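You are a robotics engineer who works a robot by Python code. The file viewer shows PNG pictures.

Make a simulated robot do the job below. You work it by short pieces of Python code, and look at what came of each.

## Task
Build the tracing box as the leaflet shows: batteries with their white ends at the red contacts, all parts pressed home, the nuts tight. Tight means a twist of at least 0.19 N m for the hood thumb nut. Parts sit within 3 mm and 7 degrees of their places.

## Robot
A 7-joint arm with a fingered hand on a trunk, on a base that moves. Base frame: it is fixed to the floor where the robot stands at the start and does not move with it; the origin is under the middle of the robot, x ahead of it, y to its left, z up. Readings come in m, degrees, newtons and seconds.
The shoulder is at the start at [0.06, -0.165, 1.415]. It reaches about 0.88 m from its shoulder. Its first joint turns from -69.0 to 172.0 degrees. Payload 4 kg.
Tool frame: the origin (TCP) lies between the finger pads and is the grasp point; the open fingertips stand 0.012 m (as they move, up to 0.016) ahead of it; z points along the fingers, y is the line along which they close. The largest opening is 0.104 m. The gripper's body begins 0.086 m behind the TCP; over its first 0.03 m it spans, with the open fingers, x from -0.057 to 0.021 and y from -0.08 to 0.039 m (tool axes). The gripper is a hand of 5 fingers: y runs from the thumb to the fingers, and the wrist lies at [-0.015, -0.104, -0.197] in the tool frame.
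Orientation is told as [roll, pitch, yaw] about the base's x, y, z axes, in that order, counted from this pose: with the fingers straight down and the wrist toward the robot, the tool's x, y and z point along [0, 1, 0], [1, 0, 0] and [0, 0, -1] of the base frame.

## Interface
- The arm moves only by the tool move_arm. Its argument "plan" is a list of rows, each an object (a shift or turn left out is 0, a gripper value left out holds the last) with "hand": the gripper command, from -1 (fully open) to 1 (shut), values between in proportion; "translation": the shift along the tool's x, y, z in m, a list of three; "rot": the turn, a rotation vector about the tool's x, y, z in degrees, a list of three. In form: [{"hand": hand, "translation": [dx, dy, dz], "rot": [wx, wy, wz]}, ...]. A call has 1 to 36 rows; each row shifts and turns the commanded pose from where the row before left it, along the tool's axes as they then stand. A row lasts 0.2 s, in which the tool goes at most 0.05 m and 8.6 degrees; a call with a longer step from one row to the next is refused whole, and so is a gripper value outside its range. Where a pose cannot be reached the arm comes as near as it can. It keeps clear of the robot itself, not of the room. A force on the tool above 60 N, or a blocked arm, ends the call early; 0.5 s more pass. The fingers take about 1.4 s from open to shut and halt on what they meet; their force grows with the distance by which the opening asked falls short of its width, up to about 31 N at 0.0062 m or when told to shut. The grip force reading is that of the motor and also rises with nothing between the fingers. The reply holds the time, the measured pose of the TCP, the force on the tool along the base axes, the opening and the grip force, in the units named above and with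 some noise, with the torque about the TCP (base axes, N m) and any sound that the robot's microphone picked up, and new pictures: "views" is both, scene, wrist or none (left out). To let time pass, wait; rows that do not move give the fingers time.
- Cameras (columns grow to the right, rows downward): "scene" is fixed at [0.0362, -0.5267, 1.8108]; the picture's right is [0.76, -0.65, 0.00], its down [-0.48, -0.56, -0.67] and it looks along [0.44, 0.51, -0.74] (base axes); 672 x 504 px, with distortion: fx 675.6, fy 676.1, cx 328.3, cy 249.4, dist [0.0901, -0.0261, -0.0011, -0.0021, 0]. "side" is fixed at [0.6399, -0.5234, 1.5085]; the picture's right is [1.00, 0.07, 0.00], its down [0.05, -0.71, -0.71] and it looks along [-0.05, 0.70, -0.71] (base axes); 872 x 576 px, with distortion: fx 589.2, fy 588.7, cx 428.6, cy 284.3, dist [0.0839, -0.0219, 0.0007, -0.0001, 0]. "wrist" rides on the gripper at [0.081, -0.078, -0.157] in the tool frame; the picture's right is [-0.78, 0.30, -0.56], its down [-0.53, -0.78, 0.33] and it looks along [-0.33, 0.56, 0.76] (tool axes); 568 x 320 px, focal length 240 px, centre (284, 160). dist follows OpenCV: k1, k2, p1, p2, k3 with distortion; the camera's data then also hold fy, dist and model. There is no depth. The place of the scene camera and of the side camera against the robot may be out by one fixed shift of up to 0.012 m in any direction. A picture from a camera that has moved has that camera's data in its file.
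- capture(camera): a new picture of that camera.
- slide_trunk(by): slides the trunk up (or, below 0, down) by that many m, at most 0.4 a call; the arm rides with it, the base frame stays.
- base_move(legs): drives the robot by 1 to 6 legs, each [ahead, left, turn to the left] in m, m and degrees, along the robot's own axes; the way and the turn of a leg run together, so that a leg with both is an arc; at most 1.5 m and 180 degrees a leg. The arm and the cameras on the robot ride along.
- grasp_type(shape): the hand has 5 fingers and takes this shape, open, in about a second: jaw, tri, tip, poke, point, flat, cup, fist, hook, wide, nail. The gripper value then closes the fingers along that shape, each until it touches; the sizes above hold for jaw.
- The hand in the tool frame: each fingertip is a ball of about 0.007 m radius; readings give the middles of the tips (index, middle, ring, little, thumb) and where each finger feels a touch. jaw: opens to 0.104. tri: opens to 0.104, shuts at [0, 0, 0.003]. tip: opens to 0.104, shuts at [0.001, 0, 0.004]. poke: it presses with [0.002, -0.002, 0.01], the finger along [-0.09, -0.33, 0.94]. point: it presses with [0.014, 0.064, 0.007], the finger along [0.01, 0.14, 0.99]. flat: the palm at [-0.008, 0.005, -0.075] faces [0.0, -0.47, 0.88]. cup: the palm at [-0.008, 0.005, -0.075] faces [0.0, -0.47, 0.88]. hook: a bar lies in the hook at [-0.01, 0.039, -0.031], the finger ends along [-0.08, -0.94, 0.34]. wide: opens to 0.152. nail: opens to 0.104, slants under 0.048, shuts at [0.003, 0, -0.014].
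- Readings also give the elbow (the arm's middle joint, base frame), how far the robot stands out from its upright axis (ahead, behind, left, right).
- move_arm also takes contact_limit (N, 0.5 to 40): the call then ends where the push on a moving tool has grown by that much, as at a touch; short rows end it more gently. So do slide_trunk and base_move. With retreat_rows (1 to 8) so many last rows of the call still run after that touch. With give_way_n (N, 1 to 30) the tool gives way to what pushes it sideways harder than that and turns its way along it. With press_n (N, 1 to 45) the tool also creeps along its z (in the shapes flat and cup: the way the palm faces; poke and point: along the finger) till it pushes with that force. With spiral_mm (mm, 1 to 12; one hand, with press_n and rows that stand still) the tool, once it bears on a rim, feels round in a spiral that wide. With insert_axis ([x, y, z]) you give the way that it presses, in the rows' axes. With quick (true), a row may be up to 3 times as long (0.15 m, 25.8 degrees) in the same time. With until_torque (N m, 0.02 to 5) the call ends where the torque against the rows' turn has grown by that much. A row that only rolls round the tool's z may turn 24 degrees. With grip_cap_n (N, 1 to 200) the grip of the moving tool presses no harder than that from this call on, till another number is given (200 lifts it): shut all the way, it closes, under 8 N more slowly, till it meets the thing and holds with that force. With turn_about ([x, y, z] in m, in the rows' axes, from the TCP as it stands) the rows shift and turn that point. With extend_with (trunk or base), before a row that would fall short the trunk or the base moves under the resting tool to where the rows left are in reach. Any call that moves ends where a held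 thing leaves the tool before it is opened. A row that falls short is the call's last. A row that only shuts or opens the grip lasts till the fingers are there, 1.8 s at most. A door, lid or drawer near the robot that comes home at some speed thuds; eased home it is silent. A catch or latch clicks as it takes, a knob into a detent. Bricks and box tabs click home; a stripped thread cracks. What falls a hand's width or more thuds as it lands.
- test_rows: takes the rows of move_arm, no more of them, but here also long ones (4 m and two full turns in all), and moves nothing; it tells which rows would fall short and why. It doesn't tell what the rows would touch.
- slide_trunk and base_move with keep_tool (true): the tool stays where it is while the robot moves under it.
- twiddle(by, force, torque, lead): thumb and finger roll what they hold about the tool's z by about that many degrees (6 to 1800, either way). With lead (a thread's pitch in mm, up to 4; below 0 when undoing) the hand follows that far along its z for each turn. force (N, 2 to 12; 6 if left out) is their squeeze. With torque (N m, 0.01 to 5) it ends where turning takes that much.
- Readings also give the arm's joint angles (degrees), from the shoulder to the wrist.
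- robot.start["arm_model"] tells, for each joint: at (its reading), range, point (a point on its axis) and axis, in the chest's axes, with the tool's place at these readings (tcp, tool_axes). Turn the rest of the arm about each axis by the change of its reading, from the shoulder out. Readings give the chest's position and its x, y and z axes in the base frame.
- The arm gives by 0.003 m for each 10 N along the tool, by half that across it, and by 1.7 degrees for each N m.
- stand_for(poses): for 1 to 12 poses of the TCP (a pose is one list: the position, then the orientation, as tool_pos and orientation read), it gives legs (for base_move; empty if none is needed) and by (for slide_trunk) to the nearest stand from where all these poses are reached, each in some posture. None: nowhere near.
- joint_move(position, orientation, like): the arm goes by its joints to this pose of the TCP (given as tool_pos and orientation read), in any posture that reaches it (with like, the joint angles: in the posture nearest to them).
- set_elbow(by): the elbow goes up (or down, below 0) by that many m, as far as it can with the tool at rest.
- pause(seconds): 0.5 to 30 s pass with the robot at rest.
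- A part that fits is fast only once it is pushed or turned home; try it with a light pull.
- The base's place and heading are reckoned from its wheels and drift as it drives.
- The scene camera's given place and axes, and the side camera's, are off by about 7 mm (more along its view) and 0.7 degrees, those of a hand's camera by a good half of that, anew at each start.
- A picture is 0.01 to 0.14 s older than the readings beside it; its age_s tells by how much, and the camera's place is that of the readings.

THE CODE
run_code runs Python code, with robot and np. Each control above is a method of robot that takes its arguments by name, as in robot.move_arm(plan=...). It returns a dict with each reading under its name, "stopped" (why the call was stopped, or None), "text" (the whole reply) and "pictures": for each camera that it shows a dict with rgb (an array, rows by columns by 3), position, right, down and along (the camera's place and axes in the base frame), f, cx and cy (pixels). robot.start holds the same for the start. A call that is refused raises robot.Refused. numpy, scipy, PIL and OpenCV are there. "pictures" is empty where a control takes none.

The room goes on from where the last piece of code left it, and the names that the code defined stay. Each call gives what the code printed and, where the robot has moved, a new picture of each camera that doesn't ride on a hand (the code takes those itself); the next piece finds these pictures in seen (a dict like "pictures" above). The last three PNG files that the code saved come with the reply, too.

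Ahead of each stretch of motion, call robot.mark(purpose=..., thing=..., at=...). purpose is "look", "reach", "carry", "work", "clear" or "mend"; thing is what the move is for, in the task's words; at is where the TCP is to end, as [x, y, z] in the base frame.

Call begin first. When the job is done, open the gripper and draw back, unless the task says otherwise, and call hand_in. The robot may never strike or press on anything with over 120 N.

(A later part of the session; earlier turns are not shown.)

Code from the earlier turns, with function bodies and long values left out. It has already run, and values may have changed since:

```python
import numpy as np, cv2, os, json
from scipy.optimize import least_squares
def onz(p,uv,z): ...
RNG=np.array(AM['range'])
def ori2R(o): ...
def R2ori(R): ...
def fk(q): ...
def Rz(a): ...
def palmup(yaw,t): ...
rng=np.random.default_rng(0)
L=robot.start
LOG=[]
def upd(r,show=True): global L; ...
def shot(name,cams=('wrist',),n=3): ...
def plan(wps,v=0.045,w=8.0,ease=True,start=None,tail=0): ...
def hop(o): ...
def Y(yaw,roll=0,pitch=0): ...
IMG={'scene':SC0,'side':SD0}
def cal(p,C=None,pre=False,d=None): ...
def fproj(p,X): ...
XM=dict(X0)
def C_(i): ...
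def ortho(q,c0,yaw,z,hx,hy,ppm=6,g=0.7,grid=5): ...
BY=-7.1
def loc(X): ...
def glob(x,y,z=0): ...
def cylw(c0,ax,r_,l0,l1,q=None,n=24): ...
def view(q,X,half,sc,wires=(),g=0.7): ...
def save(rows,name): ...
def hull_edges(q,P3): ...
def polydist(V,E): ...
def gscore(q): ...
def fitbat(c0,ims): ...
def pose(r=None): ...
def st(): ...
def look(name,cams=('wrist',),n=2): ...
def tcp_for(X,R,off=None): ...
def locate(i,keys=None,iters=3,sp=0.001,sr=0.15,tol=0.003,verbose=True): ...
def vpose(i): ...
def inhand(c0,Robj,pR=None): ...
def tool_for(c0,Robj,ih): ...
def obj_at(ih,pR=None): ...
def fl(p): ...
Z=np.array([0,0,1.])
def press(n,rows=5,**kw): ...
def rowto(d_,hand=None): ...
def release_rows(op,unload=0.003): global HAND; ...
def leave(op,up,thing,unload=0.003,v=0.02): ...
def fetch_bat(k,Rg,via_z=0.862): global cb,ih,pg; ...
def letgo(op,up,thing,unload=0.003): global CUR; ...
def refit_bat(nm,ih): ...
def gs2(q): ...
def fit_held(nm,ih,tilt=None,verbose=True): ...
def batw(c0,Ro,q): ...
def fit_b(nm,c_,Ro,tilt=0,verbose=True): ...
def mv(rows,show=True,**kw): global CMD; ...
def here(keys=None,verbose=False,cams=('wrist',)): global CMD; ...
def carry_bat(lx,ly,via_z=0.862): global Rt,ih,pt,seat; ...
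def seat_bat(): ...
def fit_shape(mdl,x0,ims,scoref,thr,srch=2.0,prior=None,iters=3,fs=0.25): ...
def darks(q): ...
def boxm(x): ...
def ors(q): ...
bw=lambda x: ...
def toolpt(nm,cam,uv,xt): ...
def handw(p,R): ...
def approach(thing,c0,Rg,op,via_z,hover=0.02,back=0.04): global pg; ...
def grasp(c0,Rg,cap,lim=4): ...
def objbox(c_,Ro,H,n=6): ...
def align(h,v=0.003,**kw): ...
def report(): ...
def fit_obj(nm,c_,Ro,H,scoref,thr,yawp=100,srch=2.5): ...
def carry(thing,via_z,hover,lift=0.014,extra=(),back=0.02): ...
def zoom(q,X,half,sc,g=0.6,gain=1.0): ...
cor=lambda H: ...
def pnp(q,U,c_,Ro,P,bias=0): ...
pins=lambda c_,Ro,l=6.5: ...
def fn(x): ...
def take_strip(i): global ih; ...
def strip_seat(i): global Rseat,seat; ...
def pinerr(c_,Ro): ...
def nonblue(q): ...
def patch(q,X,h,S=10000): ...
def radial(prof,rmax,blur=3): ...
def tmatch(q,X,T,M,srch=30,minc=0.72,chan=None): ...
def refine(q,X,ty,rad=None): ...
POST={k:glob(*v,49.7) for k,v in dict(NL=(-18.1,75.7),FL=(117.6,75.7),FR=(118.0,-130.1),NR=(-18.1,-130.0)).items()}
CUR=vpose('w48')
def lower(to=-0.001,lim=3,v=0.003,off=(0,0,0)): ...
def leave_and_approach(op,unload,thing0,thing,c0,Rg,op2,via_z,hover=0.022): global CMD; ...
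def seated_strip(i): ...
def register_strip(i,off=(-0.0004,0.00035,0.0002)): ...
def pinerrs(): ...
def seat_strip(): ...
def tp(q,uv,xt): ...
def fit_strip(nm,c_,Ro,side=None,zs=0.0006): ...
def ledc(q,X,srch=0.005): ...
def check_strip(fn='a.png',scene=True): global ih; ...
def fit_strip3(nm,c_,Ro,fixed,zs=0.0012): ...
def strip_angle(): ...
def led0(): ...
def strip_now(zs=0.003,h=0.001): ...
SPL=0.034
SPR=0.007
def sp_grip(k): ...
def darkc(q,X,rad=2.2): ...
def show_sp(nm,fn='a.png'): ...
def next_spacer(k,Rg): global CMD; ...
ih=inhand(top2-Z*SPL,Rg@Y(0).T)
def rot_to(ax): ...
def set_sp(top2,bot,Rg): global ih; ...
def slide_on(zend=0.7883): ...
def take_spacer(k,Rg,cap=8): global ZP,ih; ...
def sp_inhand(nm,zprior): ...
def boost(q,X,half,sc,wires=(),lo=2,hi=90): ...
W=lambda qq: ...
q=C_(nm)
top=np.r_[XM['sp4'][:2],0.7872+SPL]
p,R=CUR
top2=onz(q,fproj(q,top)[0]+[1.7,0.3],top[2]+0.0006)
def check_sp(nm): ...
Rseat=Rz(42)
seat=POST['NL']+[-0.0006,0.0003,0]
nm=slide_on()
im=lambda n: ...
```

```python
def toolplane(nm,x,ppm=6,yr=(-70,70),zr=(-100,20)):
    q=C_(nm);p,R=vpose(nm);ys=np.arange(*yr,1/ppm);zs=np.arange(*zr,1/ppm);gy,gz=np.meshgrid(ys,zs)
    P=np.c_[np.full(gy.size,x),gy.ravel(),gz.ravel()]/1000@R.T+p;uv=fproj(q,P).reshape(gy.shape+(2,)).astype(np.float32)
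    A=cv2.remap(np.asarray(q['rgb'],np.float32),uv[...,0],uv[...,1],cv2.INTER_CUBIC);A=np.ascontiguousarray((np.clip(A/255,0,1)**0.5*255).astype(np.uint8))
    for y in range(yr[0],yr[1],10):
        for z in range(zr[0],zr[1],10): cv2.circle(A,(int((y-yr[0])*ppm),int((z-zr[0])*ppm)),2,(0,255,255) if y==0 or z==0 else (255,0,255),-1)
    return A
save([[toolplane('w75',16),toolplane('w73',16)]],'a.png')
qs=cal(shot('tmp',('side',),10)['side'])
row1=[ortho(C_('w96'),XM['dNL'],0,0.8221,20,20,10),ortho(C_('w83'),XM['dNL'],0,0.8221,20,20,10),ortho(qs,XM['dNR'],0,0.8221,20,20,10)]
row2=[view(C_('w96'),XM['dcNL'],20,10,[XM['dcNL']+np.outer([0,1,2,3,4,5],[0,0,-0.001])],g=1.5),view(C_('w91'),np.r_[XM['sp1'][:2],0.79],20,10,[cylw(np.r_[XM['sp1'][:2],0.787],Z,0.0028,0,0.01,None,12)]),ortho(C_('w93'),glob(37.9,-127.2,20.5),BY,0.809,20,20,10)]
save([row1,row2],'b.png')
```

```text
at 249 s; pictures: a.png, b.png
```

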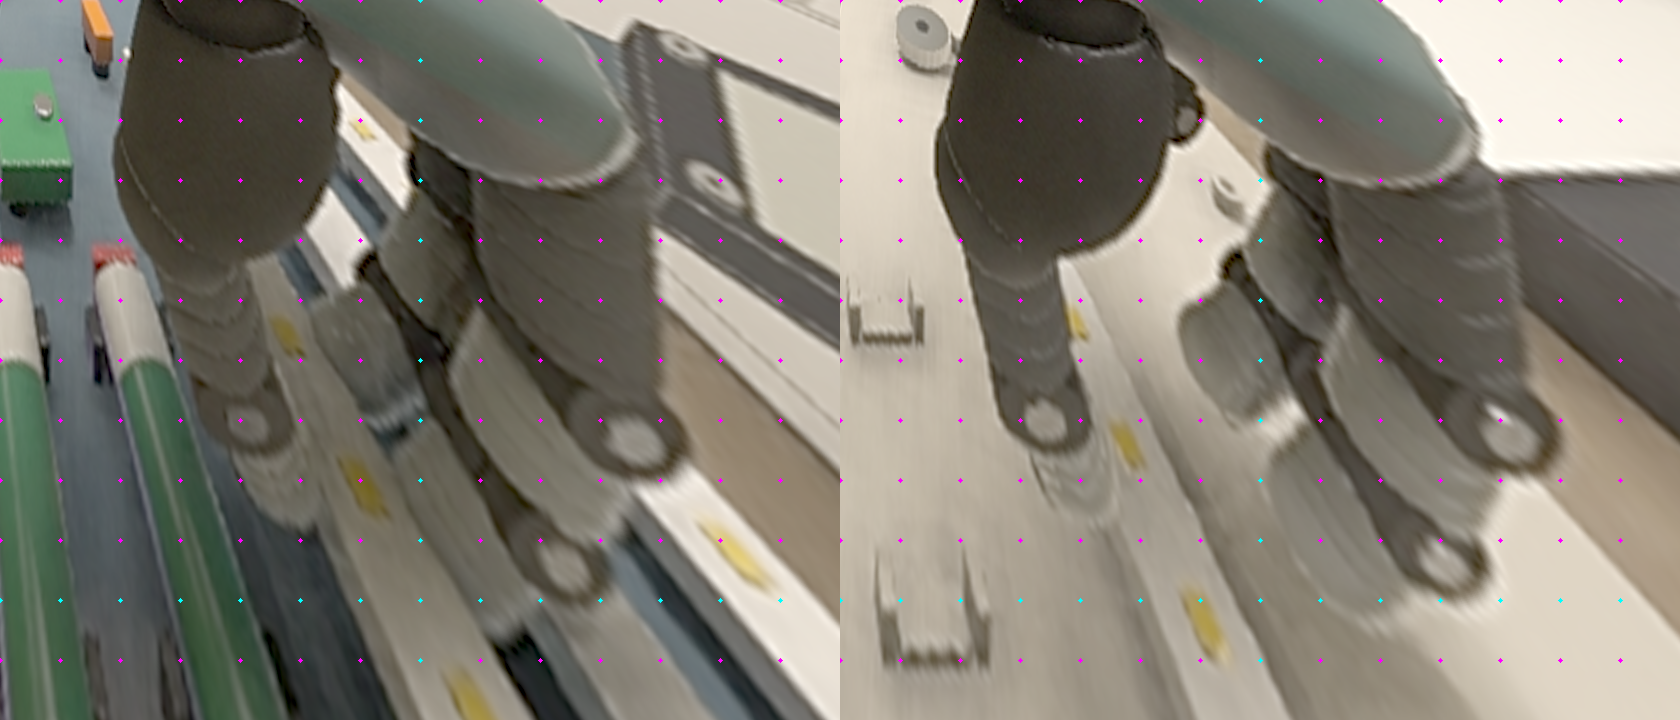

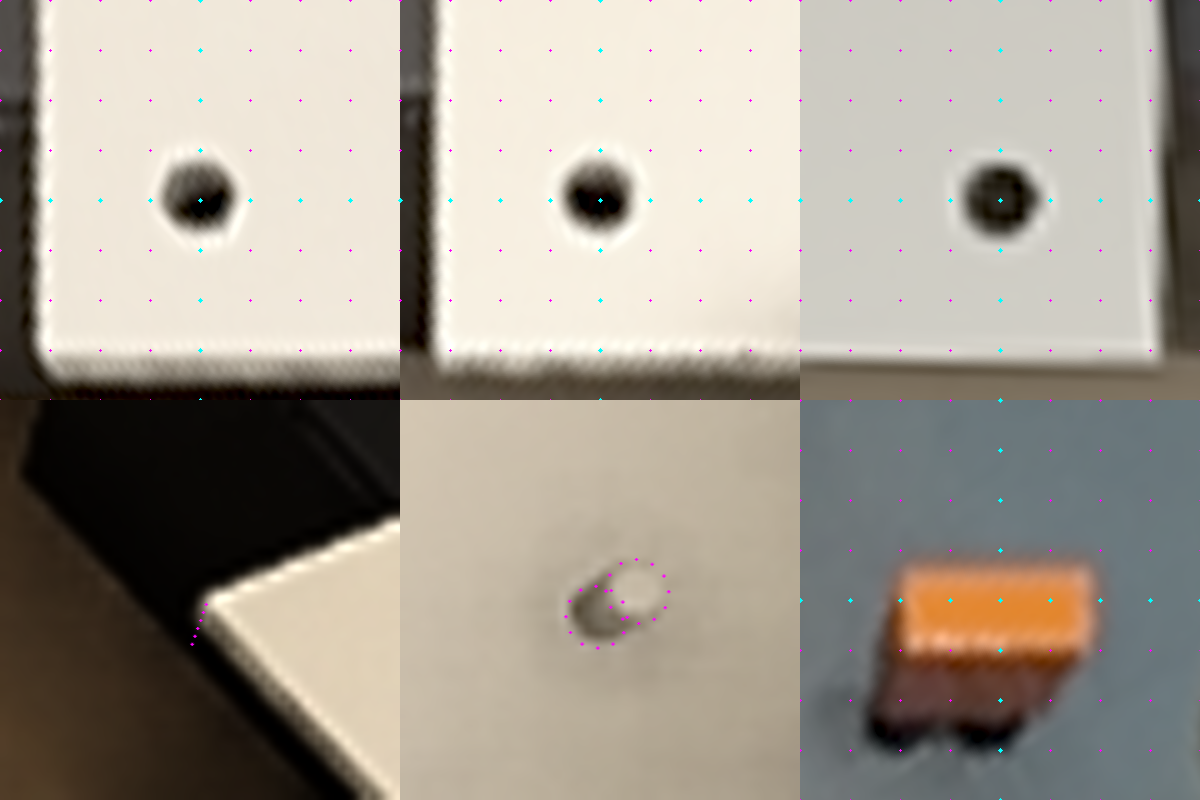

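```python
ST=(L['chest position'][0],L['chest position'][1],0.3,L['chest position'][2]);print(ST)
Rb=Rz(ST[2]);Ob=np.array([ST[0],ST[1],ST[3]])
def FK(q):
    P,Q,pts,axs=fk(q);return Rb@P+Ob,Rb@Q,pts@Rb.T+Ob
qn=np.array(L['joint angles']);print(FK(qn)[0],R2ori(FK(qn)[1]),L['tool_pos'],L['elbow'],FK(qn)[2][3])
def family(p,R,j3s=range(-120,91,15),n=6):
    out=[]
    for j3 in j3s:
        for sg in (-1,1):
            best=None
            for i in range(n):
                qi=np.r_[20,20,80,rng.uniform(-150,150),sg*50,rng.uniform(-160,160)]
                full=lambda x:np.r_[x[:2],j3,x[2:]]
                def res(x):
                    P,Q,_=FK(full(x));return np.r_[P-p,0.2*cv2.Rodrigues(Q@R.T)[0].ravel()]
                r_=least_squares(res,qi,max_nfev=60)
                q=full(r_.x);q[[4,6]]=(q[[4,6]]+180)%360-180
                if np.linalg.norm(r_.fun)<0.001 and np.sign(q[5])==sg and RNG[0,0]<q[0]<RNG[0,1] and RNG[1,0]<q[1]<RNG[1,1] and 2<q[3]<144: best=q;break
            if best is not None: out.append(best)
    return out
PK=np.array([0.728,-0.117,0.8222]);PL=glob(79,-131,37)
for nm_,p_,R_ in [('pick30',PK,palmup(0,30)),('lift-12',PK+[-0.02,0,0.07],palmup(0,-12)),('mid',np.array([0.53,0.0,0.9]),palmup(45,-12)),('place-12',PL+Z*0.03,palmup(83,-12)),('place30',PL,palmup(83,30))]:
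    print(nm_)
    for q in family(p_,R_,range(-90,61,30),4):
        print('  ',np.round(q).astype(int),'elbow',np.round(FK(q)[2][3],2),'OK' if np.all((q>RNG[:,0])&(q<RNG[:,1])) else '')
```

```text
(0.1506, 0.1769, 0.3, 1.346)
[0.5515 0.4388 0.8558] [-0.7198  0.8918 41.8616] [0.5507, 0.4414, 0.8546] [0.437, 0.0475, 1.0948] [0.4389 0.0469 1.0952]
pick30
   [  50   51  -90   80   47  -39 -129] elbow [ 0.39 -0.24  1.2 ] OK
   [  50   51  -90   80 -133   39   51] elbow [ 0.39 -0.24  1.2 ] OK
   [  31   48  -60   80   42  -48 -143] elbow [ 0.35 -0.23  1.15] OK
   [  31   48  -60   80 -138   48   37] elbow [ 0.35 -0.23  1.15] OK
   [  16   37  -30   80   33  -58 -160] elbow [ 0.31 -0.18  1.08] OK
   [  16   37  -30   80 -147   58   20] elbow [ 0.31 -0.18  1.08] OK
   [ 10  16   0  80  17 -67 177] elbow [ 0.29 -0.08  1.03] 
   [  10   16    0   80 -163   67   -3] elbow [ 0.29 -0.08  1.03] OK
   [ 16  -7  30  80  -3 -71 151] elbow [0.32 0.04 1.03] OK
   [ 16  -7  30  80 177  71 -29] elbow [0.32 0.04 1.03] 
   [ 31 -21  60  80 -20 -66 128] elbow [0.39 0.12 1.08] OK
   [ 31 -21  60  80 160  66 -52] elbow [0.39 0.12 1.08] OK
lift-12
   [ 36  57 -90  90 -46 -43 -53] elbow [ 0.33 -0.26  1.18] OK
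   [ 36  57 -90  90 134  43 127] elbow [ 0.33 -0.26  1.18] OK
   [ 15  53 -60  90 -47 -34 -67] elbow [ 0.28 -0.25  1.14] OK
   [ 15  53 -60  90 133  34 113] elbow [ 0.28 -0.25  1.14] OK
   [ -2  42 -30  90 -39 -22 -94] elbow [ 0.22 -0.21  1.09] OK
   [ -2  42 -30  90 141  22  86] elbow [ 0.22 -0.21  1.09] OK
   [  -9   19    0   90   18  -16 -179] elbow [ 0.18 -0.1   1.02] 
   [  -9   19    0   90 -162   16    1] elbow [ 0.18 -0.1   1.02] OK
   [ -2  -8  30  90  47 -34 119] elbow [0.22 0.05 1.01] OK
   [  -2   -8   30   90 -133   34  -61] elbow [0.22 0.05 1.01] OK
mid
   [  22   70  -90  103 -113  -28  -20] elbow [ 0.26 -0.3   1.22] OK
   [ 22  70 -90 103  67  28 159] elbow [ 0.26 -0.3   1.22] OK
   [  -2   67  -60  103 -131  -20   -8] elbow [ 0.22 -0.3   1.2 ] OK
   [ -2  67 -60 103  49  20 172] elbow [ 0.22 -0.3   1.2 ] OK
   [-23  58 -30 103 175 -15  36] elbow [ 0.16 -0.27  1.16] 
   [ -23   58  -30  103   -5   15 -144] elbow [ 0.16 -0.27  1.16] OK
   [-32  32   0 103 105 -35  89] elbow [ 0.08 -0.17  1.09] OK
   [-32  32   0 103 -75  35 -91] elbow [ 0.08 -0.17  1.09] OK
   [-23  -3  30 103  75 -73  89] elbow [0.1  0.02 1.03] OK
   [ -23   -3   30  103 -105   73  -91] elbow [0.1  0.02 1.03] OK
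place-12
   [ 41  34 -90  69 159 -33  58] elbow [ 0.4  -0.16  1.12] OK
   [  41   34  -90   69  -20   33 -122] elbow [ 0.4  -0.16  1.12] OK
   [ 25  30 -60  69 123 -42  77] elbow [ 0.35 -0.14  1.07] OK
   [  25   30  -60   69  -57   42 -103] elbow [ 0.35 -0.14  1.07] OK
   [ 12  19 -30  69  94 -58  84] elbow [ 0.3  -0.09  1.03] OK
   [ 12  19 -30  69 -86  58 -96] elbow [ 0.3  -0.09  1.03] OK
   [  8   0   0  69  67 -78  80] elbow [0.28 0.01 1.01] OK
   [   8    0    0   69 -113   78 -100] elbow [0.28 0.01 1.01] OK
   [ 12 -18  30  69  40 -94  69] elbow [0.3  0.11 1.03] OK
   [  12  -18   30   69 -140   94 -111] elbow [0.3  0.11 1.03] OK
place30
   [ 49  31 -90  85  66 -46 152] elbow [ 0.44 -0.14  1.15] OK
   [  49   31  -90   85 -114   46  -28] elbow [ 0.44 -0.14  1.15] OK
   [ 30  26 -60  85  53 -63 141] elbow [ 0.38 -0.12  1.08] OK
   [  30   26  -60   85 -127   63  -39] elbow [ 0.38 -0.12  1.08] OK
   [ 14  11 -30  85  35 -79 124] elbow [ 0.31 -0.04  1.02] OK
   [  14   11  -30   85 -145   78  -56] elbow [ 0.31 -0.04  1.02] OK
   [  7 -14   0  85   9 -89  99] elbow [0.27 0.09 1.02] OK
   [   7  -14    0   85 -171   89  -81] elbow [0.27 0.09 1.02]
at 249 s; pictures: none, as the robot has not moved
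```

```python
def hand_pts(op=0.028,shape='tip'):
    h=op/2*1000+7
    P=[((0,-h-1,3),8),((3,h,4),7),((-11,h,4),7),((-27,h+1,0),7),((-42,h+3,-12),7),((6,h+11,-5.5),7),((-11,h+13,-5.5),7),((-27,h+13,-9),7),((-42,h+12,-22),7),
       ((6,h+22,-27),8.5),((-11,h+24.5,-27),8.5),((-27,h+22,-30),8.5),((-43,h+18,-40),8.5),((0,-h-12,-22),9),((0,-40,-55),14),((81,-78,-157),27),((-15,-104,-197),50)]
    for x in (-47,11):
        for y,z in ((29,-80),(20,-110),(-70,-110),(-50,-90)): P.append(((x,y,z),10))
    return np.array([p for p,_ in P])/1000,np.array([r for _,r in P])/1000
def clearance(W,r):
    """distances to left wall, back wall, leaflet, and height of the lowest point"""
    n=np.array([-(1.04-0.783),0,0.88-0.729]);n/=np.linalg.norm(n);dl=(W-[0.729,0,0.783])@n
    dl=np.where((W[:,1]>0.06-r),dl,np.hypot(np.maximum(dl,0),0.06-W[:,1]))-r
    return np.round(np.array([(0.503-W[:,1]-r).min(),(0.953-W[:,0]-r).min(),dl.min(),(W[:,2]-r).min()])*1000).astype(int)
def jpath(qa,qb,n=12,op=0.028):
    HP,HR=hand_pts(op)
    for s_ in np.linspace(0,1,n):
        P,Q,pts=FK(qa+(qb-qa)*s_);print(np.round(s_,2),np.round(P*1000).astype(int),'z',np.round(Q[:,2],2),'clr',clearance(HP@Q.T+P,HR),'elb',np.round(pts[3],2))
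PRE=np.array([0.672,-0.117,0.868])
qb=[q for q in family(PRE,palmup(0,30),[25],8) if q[5]<0][0];print(np.round(qb))
jpath(qn,qb)
print(robot.test_rows(plan=[rowto([0.0,-0.12,0.06])])['text'])
```

```text
[  6.  -5.  25.  98.   3. -81. 155.]
0.0 [552 439 856] z [-0.   -0.02 -1.  ] clr [ 22 335 149 844] elb [0.44 0.05 1.1 ]
0.09 [575 454 894] z [-0.1   0.18 -0.98] clr [ 15 312 146 881] elb [0.43 0.05 1.08]
0.18 [607 454 930] z [-0.13  0.38 -0.92] clr [ 25 287 135 911] elb [0.41 0.05 1.08]
0.27 [644 438 959] z [-0.11  0.56 -0.82] clr [ 55 254 118 933] elb [0.4  0.05 1.07]
0.36 [683 405 979] z [-0.03  0.71 -0.7 ] clr [ 82 219  97 946] elb [0.39 0.05 1.06]
0.45 [720 358 989] z [ 0.11  0.8  -0.59] clr [125 191  75 951] elb [0.37 0.05 1.05]
0.55 [750 296 989] z [ 0.28  0.83 -0.49] clr [185 174  54 946] elb [0.36 0.04 1.04]
0.64 [769 222 978] z [ 0.47  0.78 -0.42] clr [257 165  37 933] elb [0.34 0.04 1.03]
0.73 [773 140 957] z [ 0.65  0.66 -0.39] clr [341 167  29 914] elb [0.32 0.04 1.03]
0.82 [760  54 930] z [ 0.79  0.47 -0.39] clr [425 179  33 889] elb [0.31 0.04 1.02]
0.91 [726 -34 899] z [ 0.87  0.25 -0.43] clr [493 208  91 860] elb [0.29 0.04 1.01]
1.0 [ 672 -117  868] z [ 0.87  0.   -0.5 ] clr [555 259 163 834] elb [0.27 0.03 1.01]
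every row is in reach
fingertips at the last pose, as now bent (base frame): [[0.568, 0.334, 0.911], [0.555, 0.312, 0.963], [0.564, 0.298, 0.971], [0.57, 0.289, 0.978], [0.536, 0.305, 0.913]]
at 249 s; pictures: scene, side
```

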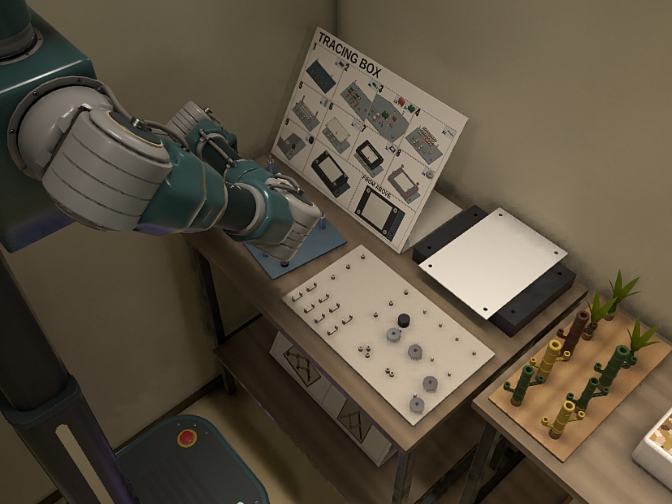

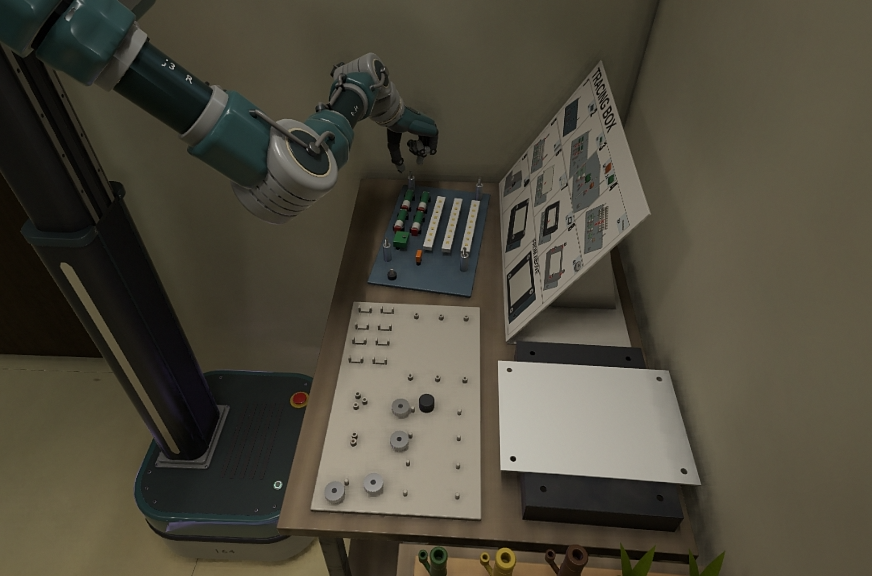

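```python
robot.mark(purpose='reach',thing='diffuser plate',at=fl(PK))
p,R=CUR
mv(plan([(np.array([0.549,0.415,0.878]),Y(40),None,0.03),(np.array([0.53,0.22,0.90]),Y(-5),-1,0.045)],start=CUR))
upd(robot.grasp_type(shape='jaw'));HAND=-1.0
qn=np.array(L['joint angles']);print(qn,L['chest position'])
PRE=np.array([0.665,-0.117,0.905])
qb=[q for q in family(PRE,palmup(0,30),[25],8) if q[5]<0][0];print(np.round(qb))
jpath(qn,qb,op=0.104)
```

```text
time_s=252.0 | tool_p=[0.5313, 0.2181, 0.9018] | orient=[0.0, -0.1, -4.8] | wrist_=[-0.4, 0.4, -0.8] | torque=[0.0, 0.0, 0.04] | openin=0.0977 | grippe=0.0 | stoppe=None
   > joints allow a turn about the tool's z of: [30.0, -270.0]
time_s=253.0 | tool_p=[0.5312, 0.2182, 0.9018] | orient=[0.0, -0.1, -4.7] | wrist_=[-0.5, -0.5, 0.1] | torque=[0.02, 0.01, 0.0] | openin=0.0944 | grippe=0.0 | stoppe=None
[ 30.4  23.3 -78.9 116.1  -2.9 -95.   83.6] [0.1517, 0.1765, 1.3459]
[  7.  -5.  25. 105.   2. -88. 155.]
0.0 [532 218 902] z [ 0.01 -0.   -1.  ] clr [170 330 165 891] elb [ 0.38 -0.1   1.07]
0.09 [570 232 930] z [ 0.04  0.17 -0.98] clr [172 297 149 917] elb [ 0.37 -0.09  1.06]
0.18 [607 235 957] z [ 0.1   0.33 -0.94] clr [190 267 133 937] elb [ 0.36 -0.08  1.06]
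0.27 [642 226 981] z [ 0.19  0.46 -0.87] clr [222 242 118 952] elb [ 0.36 -0.06  1.05]
0.36 [ 674  205 1000] z [ 0.29  0.55 -0.78] clr [244 224 105 961] elb [ 0.35 -0.05  1.04]
0.45 [ 701  174 1012] z [ 0.41  0.59 -0.69] clr [271 212  93 963] elb [ 0.34 -0.04  1.03]
0.55 [ 722  134 1016] z [ 0.53  0.59 -0.61] clr [311 205  84 958] elb [ 0.33 -0.03  1.03]
0.64 [ 734   88 1010] z [ 0.65  0.54 -0.53] clr [362 204  78 946] elb [ 0.32 -0.01  1.02]
0.73 [736  36 996] z [ 0.75  0.45 -0.48] clr [421 199  93 926] elb [ 0.31 -0.    1.02]
0.82 [725 -17 973] z [ 0.83  0.32 -0.46] clr [475 199 110 901] elb [0.3  0.01 1.02]
0.91 [702 -69 942] z [ 0.87  0.16 -0.46] clr [516 215 148 871] elb [0.28 0.02 1.01]
1.0 [ 665 -117  905] z [ 0.87  0.   -0.5 ] clr [555 247 179 838] elb [0.27 0.03 1.01]
at 253 s; pictures: scene, side
```

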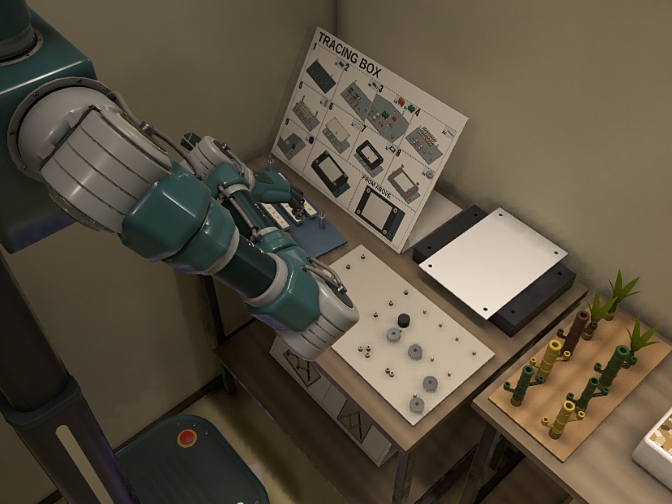

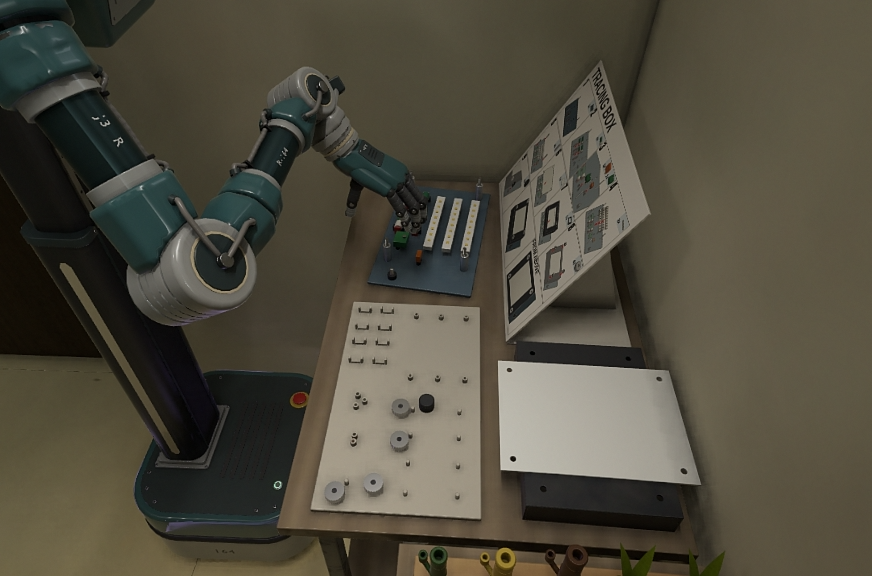

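```python
o_=R2ori(palmup(0,30));print(o_,np.abs(ori2R(o_)-palmup(0,30)).max())
r=robot.joint_move(position=fl(PRE),orientation=fl(o_),like=fl(qb));upd(r);print(L['joint angles'],L['elbow'],L['chest position']);CMD=None
nm,p,R=here();print(p,R2ori(R))
save([[im(nm)]],'a.png')
```

```text
[  0.  60. 180.] 1.224646799147353e-16
time_s=258.6 | tool_p=[0.6646, -0.1182, 0.9041] | orient=[0.0, 60.0, 179.9] | wrist_=[0.3, 0.3, -0.1] | torque=[0.0, 0.04, 0.03] | openin=0.0956 | grippe=0.0 | stoppe=None
[3.3, 3.8, 16.9, 104.9, 8.9, -86.9, 164.9] [0.2483, -0.0138, 1.008] [0.15, 0.176, 1.3452]
  w106 [6] at [ 664.8 -114.9  903.5] [ -0.14  59.88 179.89] corr [ 0.2  2.2 -0.6]
    cmd reset
[ 0.6648 -0.1149  0.9035] [ -0.1417  59.8833 179.888 ]
at 259 s; pictures: scene, side, a.png
```

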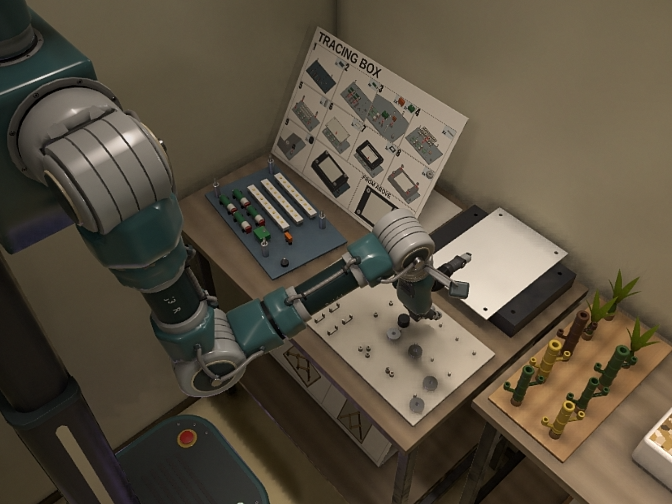

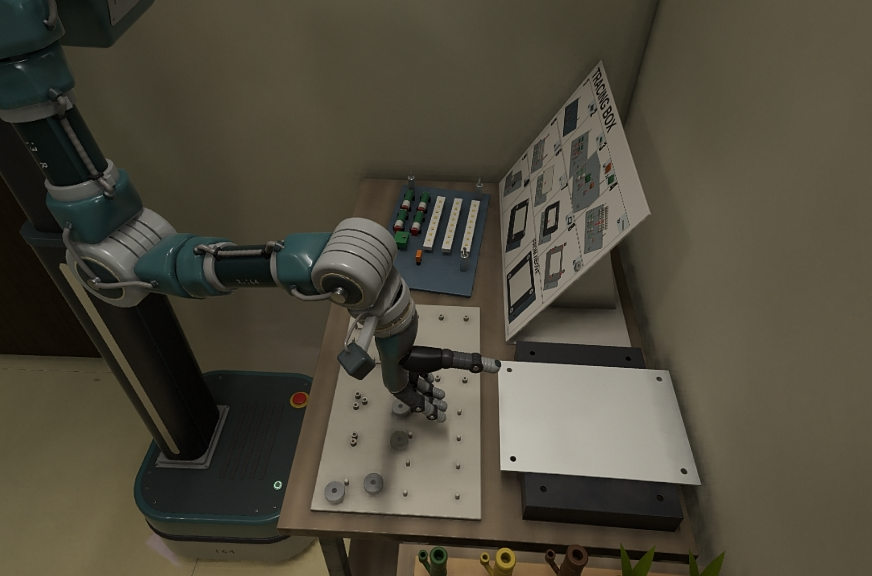

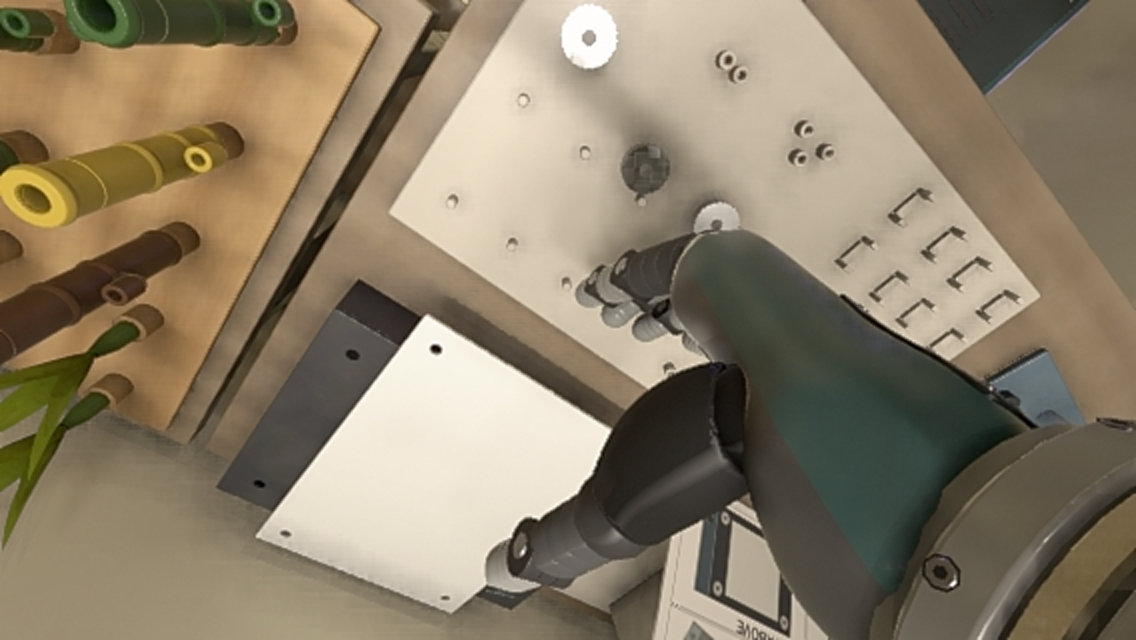

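```python
Rg=palmup(-0.15,30)
rows=plan([(np.array([0.690,-0.117,0.862]),Rg,hop(0.015),0.008),(np.array([0.699,-0.117,0.841]),Rg,None,0.008)],start=CUR,tail=1)
more=plan([(np.array([0.708,-0.117,0.83]),Rg),(PK,Rg),(PK+[-0.02,0,0.07],palmup(0,-12)),(np.array([0.53,-0.03,0.91]),palmup(35,-12)),(PL+Z*0.04,palmup(83,-12)),(PL,palmup(83,30))],start=(np.array([0.699,-0.117,0.841]),Rg),ease=False,v=0.1,w=14)
print(len(rows),len(more),robot.test_rows(plan=rows+more)['text'])
mv(rows);print(L['joint angles'],L['fingertips'],L['chest position']);nm,p,R=here()
def hand_wire(p,R,op):
    HP,HR=hand_pts(op);return HP[:14]@R.T+p
qs=cal(shot('tmp',('side',),6)['side'])
save([[view(qs,p,(70,55),7,[hand_wire(p,R,L['opening'])],g=0.6)],[view(C_(nm),p,(100,60),5,[hand_wire(p,R,L['opening'])],g=0.6)]],'a.png')
```

```text
11 13 every row is in reach
fingertips at the last pose, as now bent (base frame): [[0.626, 0.193, 0.773], [0.61, 0.196, 0.773], [0.593, 0.194, 0.774], [0.576, 0.181, 0.787], [0.627, 0.25, 0.876]]
time_s=263.5 | tool_p=[0.6989, -0.119, 0.8424] | orient=[0.0, 60.0, -180.0] | wrist_=[-0.5, -0.7, 0.3] | torque=[0.0, -0.01, 0.0] | openin=0.0148 | grippe=0.0 | stoppe=None
   > joints allow a turn about the tool's z of: [130.0, -360.0]
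[7.3, 3.8, 15.9, 89.2, 7.9, -75.0, 163.7] [[0.0062, 0.0083, 0.0022], [-0.0106, 0.012, 0.0028], [-0.0267, 0.0154, 0.0001], [-0.0428, 0.0173, -0.0117], [0.0017, -0.0079, 0.0013]] [0.1497, 0.1756, 1.3446]
  w107 [6] at [ 699.6 -116.6  841. ] [ -0.17  59.93 179.9 ] corr [ 0.9  2.1 -1. ]
    act-cmd [ 0.6  0.4 -0. ] [0.09 0.07 0.2 ]
at 263 s; pictures: scene, side, a.png
```

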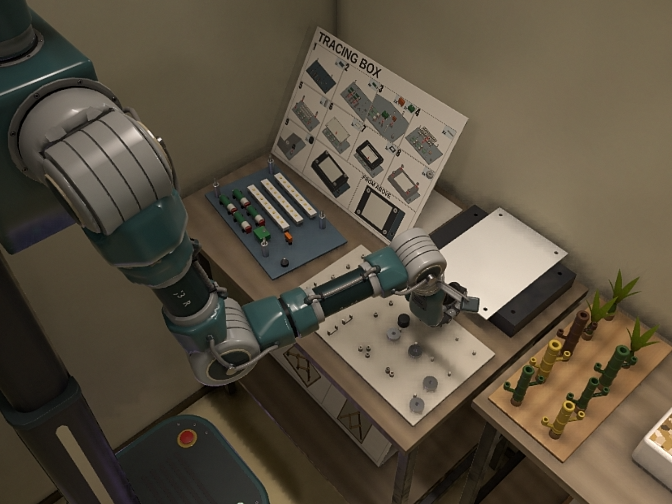

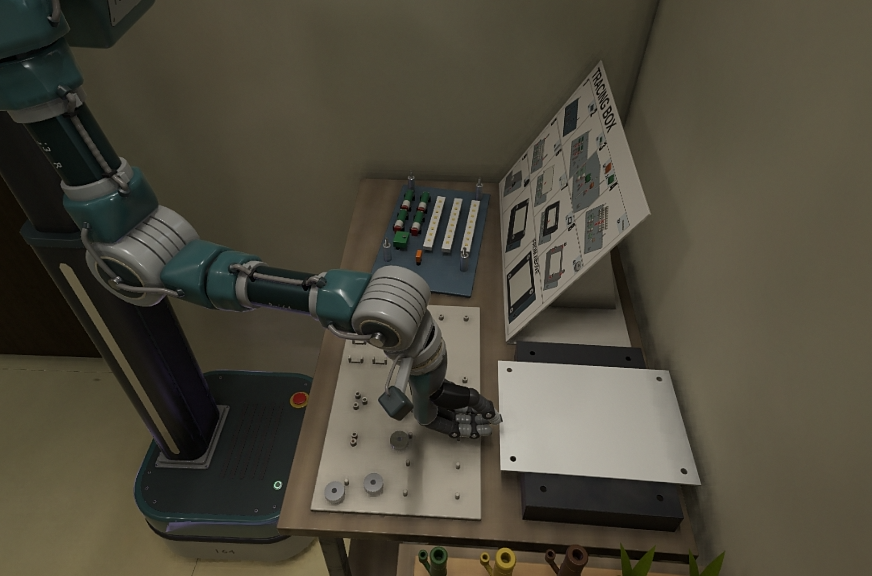

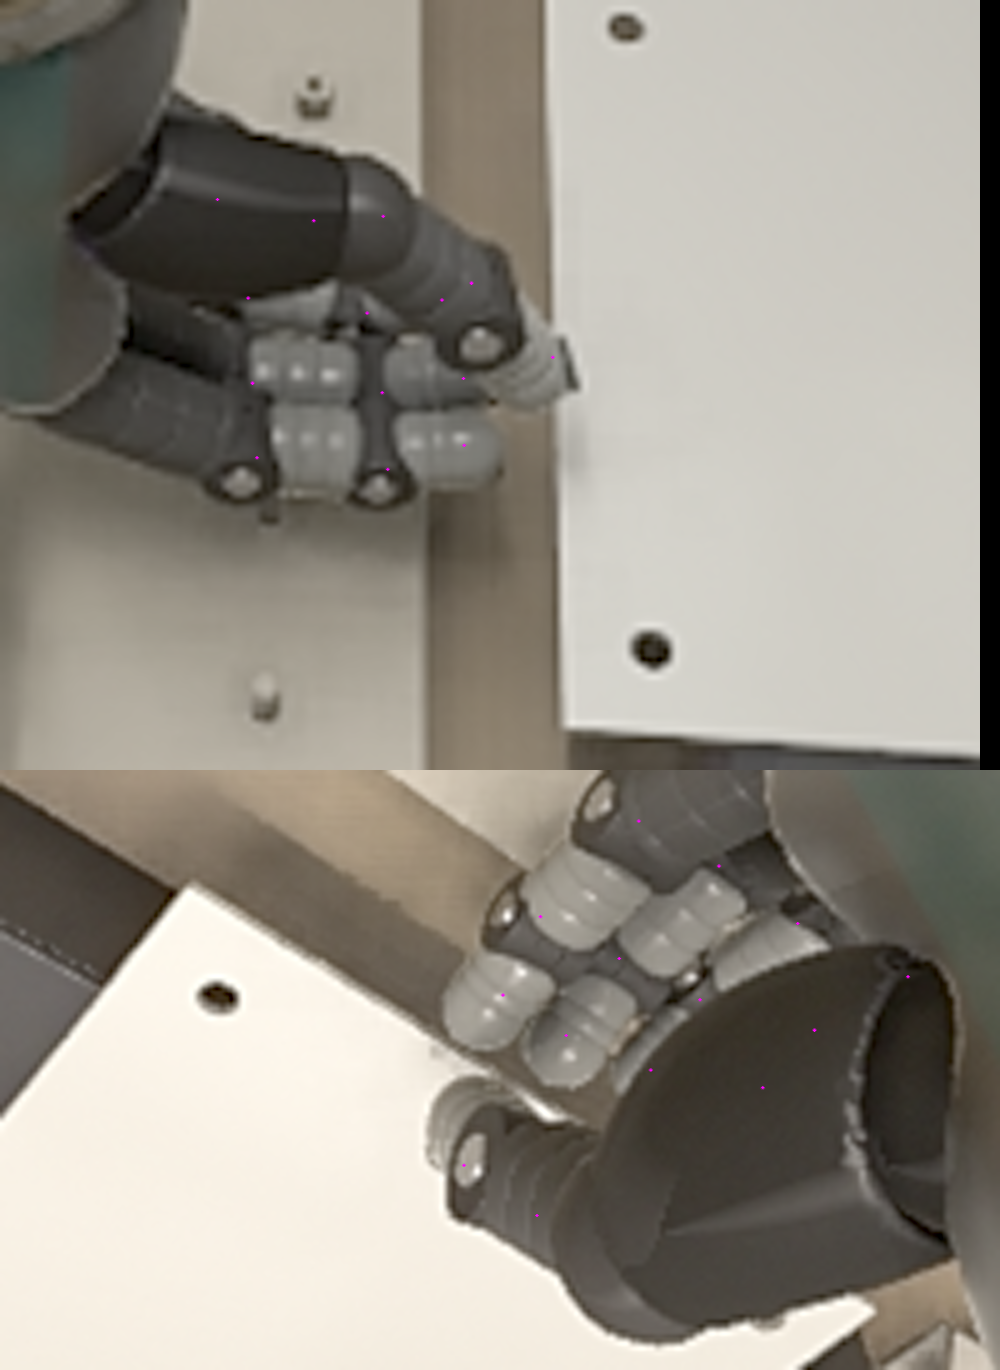

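```python
r=robot.capture(camera='wrist');print(r.keys());print(r['text'])
for x in LOG[-4:]: print(x['time_s'],x['opening'],x['fingertips'])
q=C_(nm);p,R=CUR
ft=np.array(L['fingertips'])@R.T+p
qs=cal(shot('tmp',('side',),6)['side'])
def balls(q,C,rs):
    out=[]
    for c_,r_ in zip(C,rs):
        d_=c_-q['position'];d_/=np.linalg.norm(d_);out.append(cylw(c_,d_,r_,0,0,None,20))
    return np.vstack(out)
BR=[0.007]*4+[0.008]
save([[view(qs,p,(40,30),12,[balls(qs,ft,BR)],g=0.6)],[view(q,p,(50,35),10,[balls(q,ft,BR)],g=0.8)]],'a.png')
```

```text
dict_keys(['stopped', 'text', 'taken', 'pictures'])
taken
252.0 0.0977 [[0.0007, 0.0577, 0.0011], [-0.0075, -0.0043, -0.0473], [-0.0248, -0.007, -0.0548], [-0.0361, -0.0077, -0.062], [-0.0003, -0.0591, 0.0011]]
253.0 0.0944 [[0.0059, 0.0595, 0.0033], [-0.0111, 0.0538, 0.0047], [-0.0275, 0.051, 0.0018], [-0.0442, 0.0477, -0.0142], [-0.0003, -0.0591, 0.0011]]
258.6 0.0956 [[0.0059, 0.0595, 0.0033], [-0.0111, 0.0592, 0.0036], [-0.0267, 0.0596, -0.0001], [-0.0429, 0.0563, -0.0189], [-0.0003, -0.0591, 0.0011]]
263.5 0.0148 [[0.0062, 0.0083, 0.0022], [-0.0106, 0.012, 0.0028], [-0.0267, 0.0154, 0.0001], [-0.0428, 0.0173, -0.0117], [0.0017, -0.0079, 0.0013]]
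at 263 s; pictures: a.png
```

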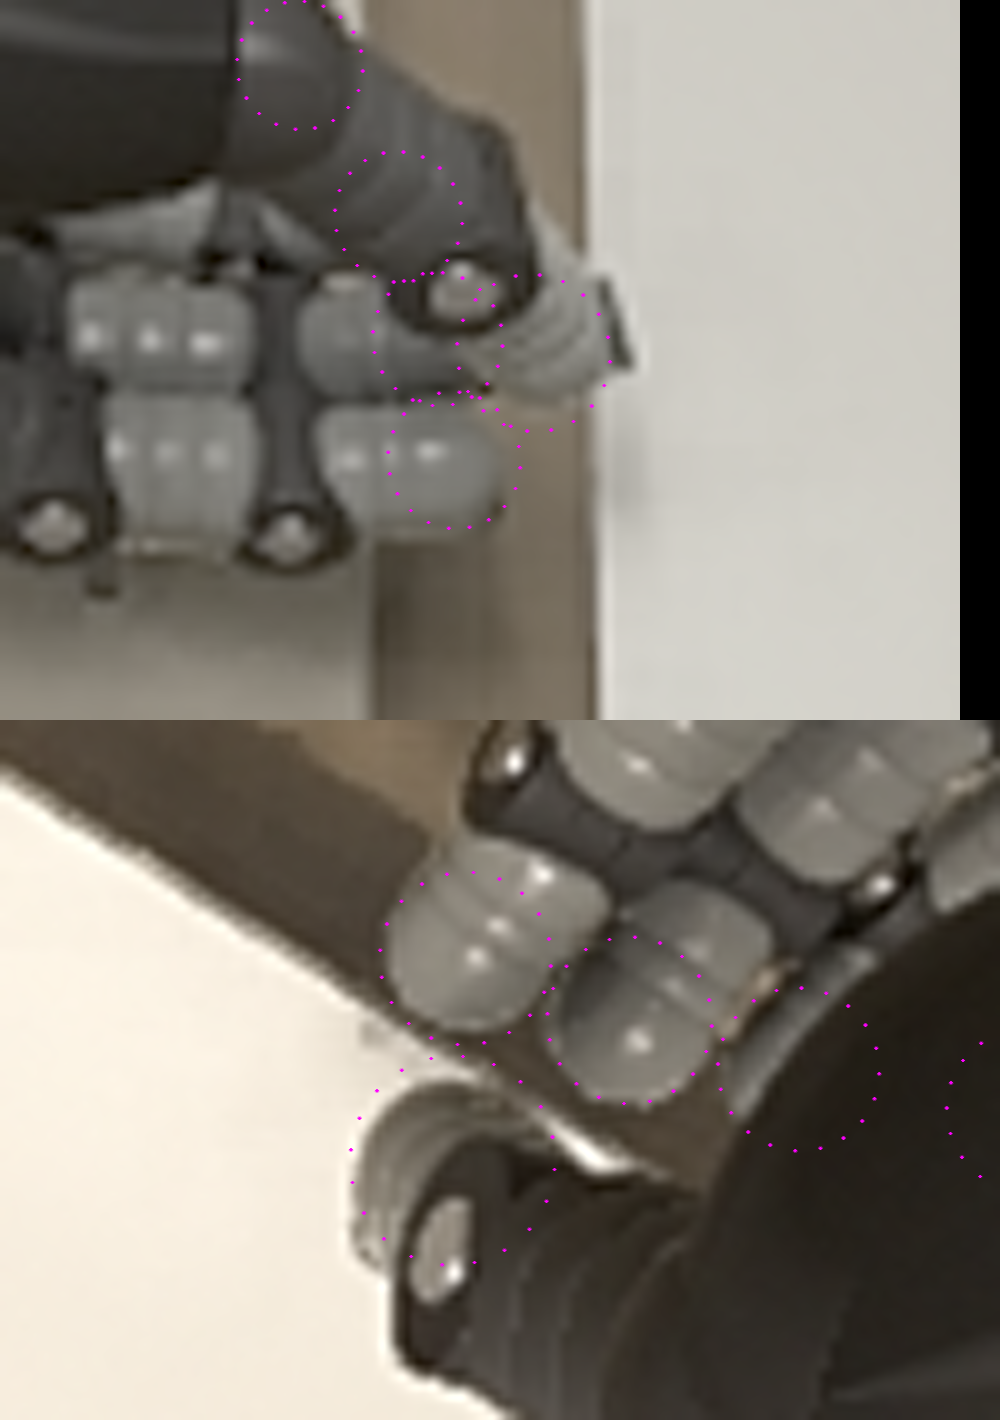

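```python
rows=plan([(np.array([0.7035,-0.117,0.835]),Rg,hop(0.026),0.004)],start=CUR,ease=False,tail=1)
for x in rows: x['hand']=hop(0.026)
mv(rows);print(L['fingertips']);nm,p,R=here()
def show_tips(nm,fn='a.png'):
    q=C_(nm);p,R=CUR;ft=np.array(L['fingertips'])@R.T+p;print(np.round(ft*1000,1))
    qs=cal(shot('tmp',('side',),6)['side'])
    save([[view(qs,p,(40,30),12,[balls(qs,ft,BR)],g=0.6)],[view(q,p,(50,35),10,[balls(q,ft,BR)],g=0.8)]],fn)
show_tips(nm)
```

```text
time_s=264.4 | tool_p=[0.7029, -0.1201, 0.8352] | orient=[0.2, 60.1, -179.9] | wrist_=[0.0, -0.2, -0.7] | torque=[-0.02, 0.02, 0.0] | openin=0.0233 | grippe=0.0 | stoppe=None
   > joints allow a turn about the tool's z of: [130.0, -340.0]
[[0.0058, 0.0207, 0.0038], [-0.0112, 0.0195, 0.0036], [-0.0267, 0.0204, 0.0003], [-0.043, 0.0234, -0.012], [0.0003, -0.0209, 0.0023]]
  w108 [6] at [ 703.5 -117.6  834.7] [  0.1   60.04 179.86] corr [ 0.4  2.6 -0.3]
    act-cmd [ 0.5 -0.2 -0.4] [0.04 0.02 0.12]
[[ 696.4 -123.3  814.8]
 [ 696.9 -106.3  816. ]
 [ 693.7  -90.8  816.8]
 [ 681.6  -74.5  820.3]
 [ 715.9 -117.9  851.6]]
at 264 s; pictures: scene, side, a.png
```

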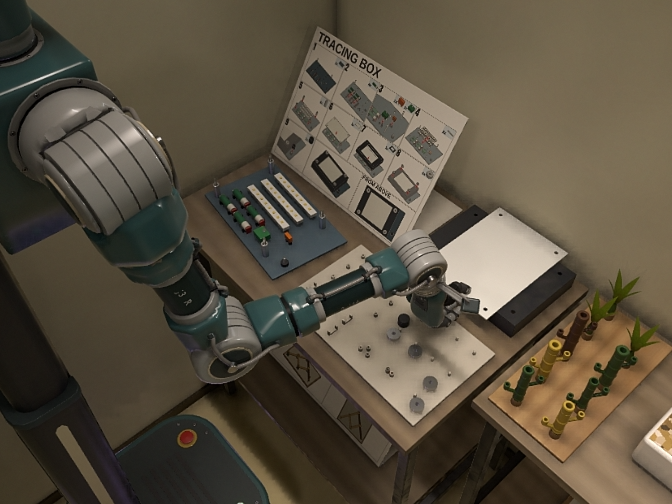

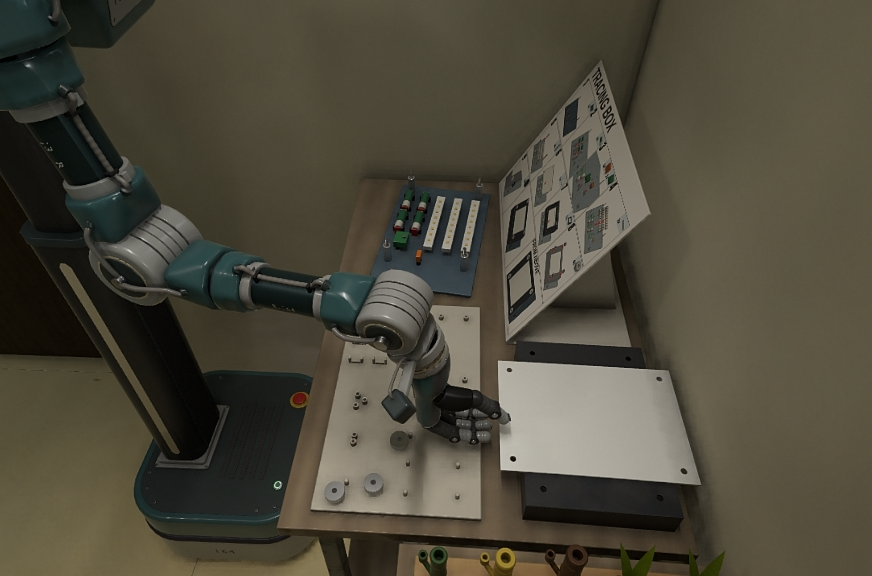

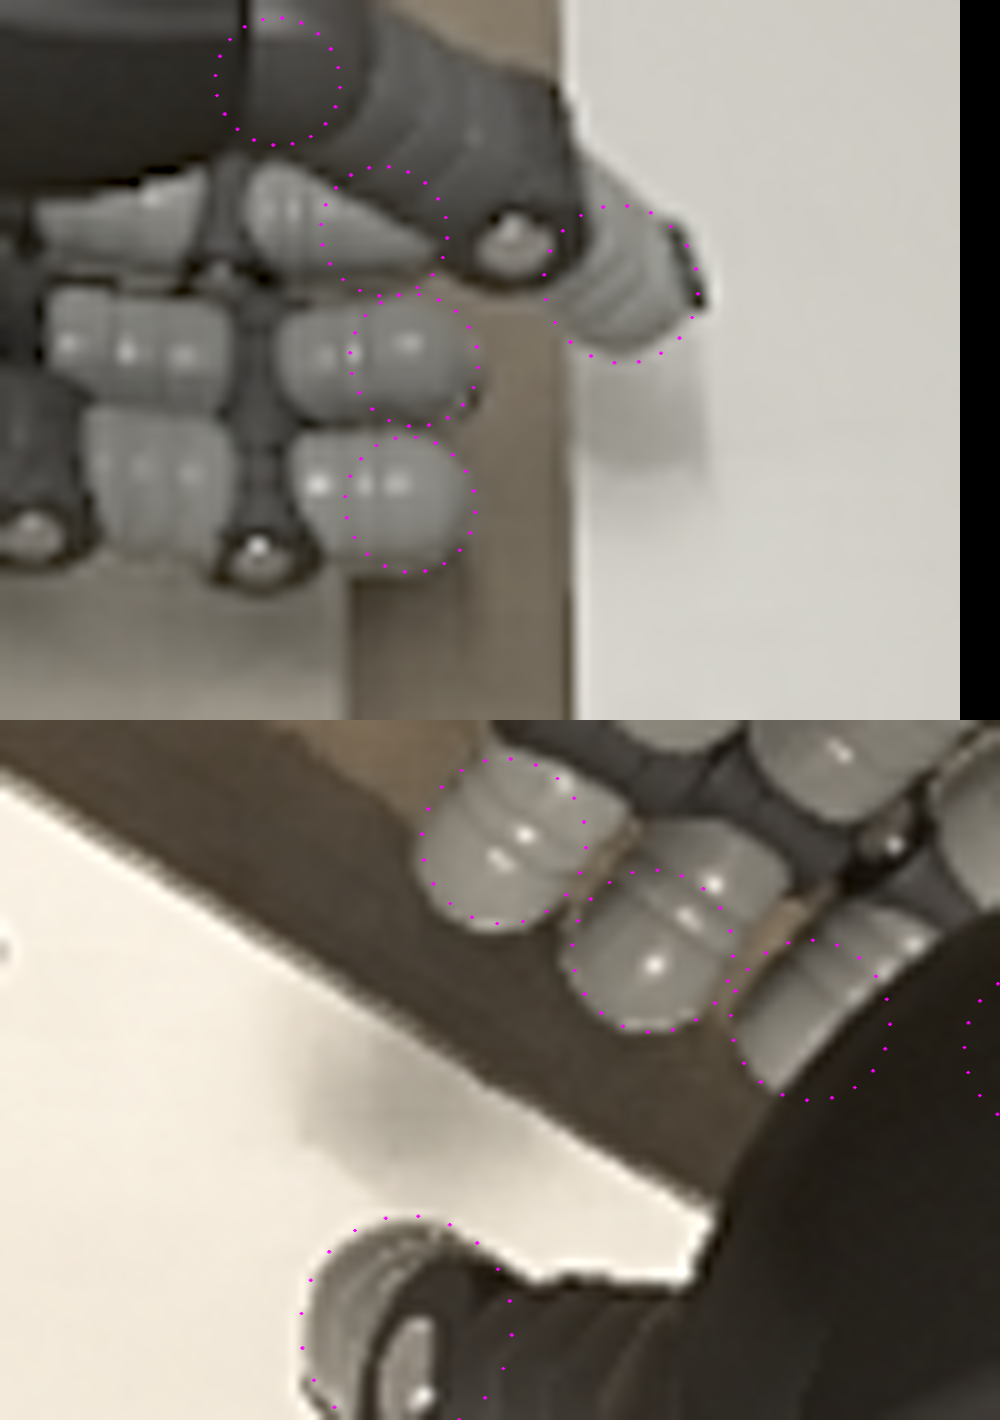

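```python
PK=np.array([0.731,-0.117,0.8245])
rows=plan([(np.array([0.711,-0.117,0.8315]),palmup(-0.15,35),None,0.005),(np.array([0.719,-0.117,0.8272]),palmup(-0.15,35),None,0.004),(PK,palmup(-0.15,30),None,0.004)],start=CUR,ease=False,w=3)
mv(rows,contact_limit=3);nm,p,R=here();show_tips(nm);print(L['joint angles'])
```

```text
time_s=266.5 | tool_p=[0.7292, -0.1192, 0.8257] | orient=[0.0, 60.1, 179.9] | wrist_=[-0.2, -0.6, -0.5] | torque=[0.01, 0.01, -0.01] | openin=0.0233 | grippe=0.0 | stoppe=None
   > joints allow a turn about the tool's z of: [130.0, -330.0]
  w109 [6] at [ 730.5 -116.4  824.4] [ -0.1   60.09 179.73] corr [ 0.6  3.  -1.2]
    act-cmd [ 0.1  0.5 -0.4] [ 0.08 -0.07  0.08]
[[ 723.5 -122.2  804.6]
 [ 724.  -105.2  805.7]
 [ 720.7  -89.7  806.6]
 [ 708.6  -73.3  810.2]
 [ 742.9 -116.8  841.4]]
[12.3, 4.4, 14.8, 80.0, 7.0, -70.5, 164.2]
at 267 s; pictures: scene, side, a.png
```

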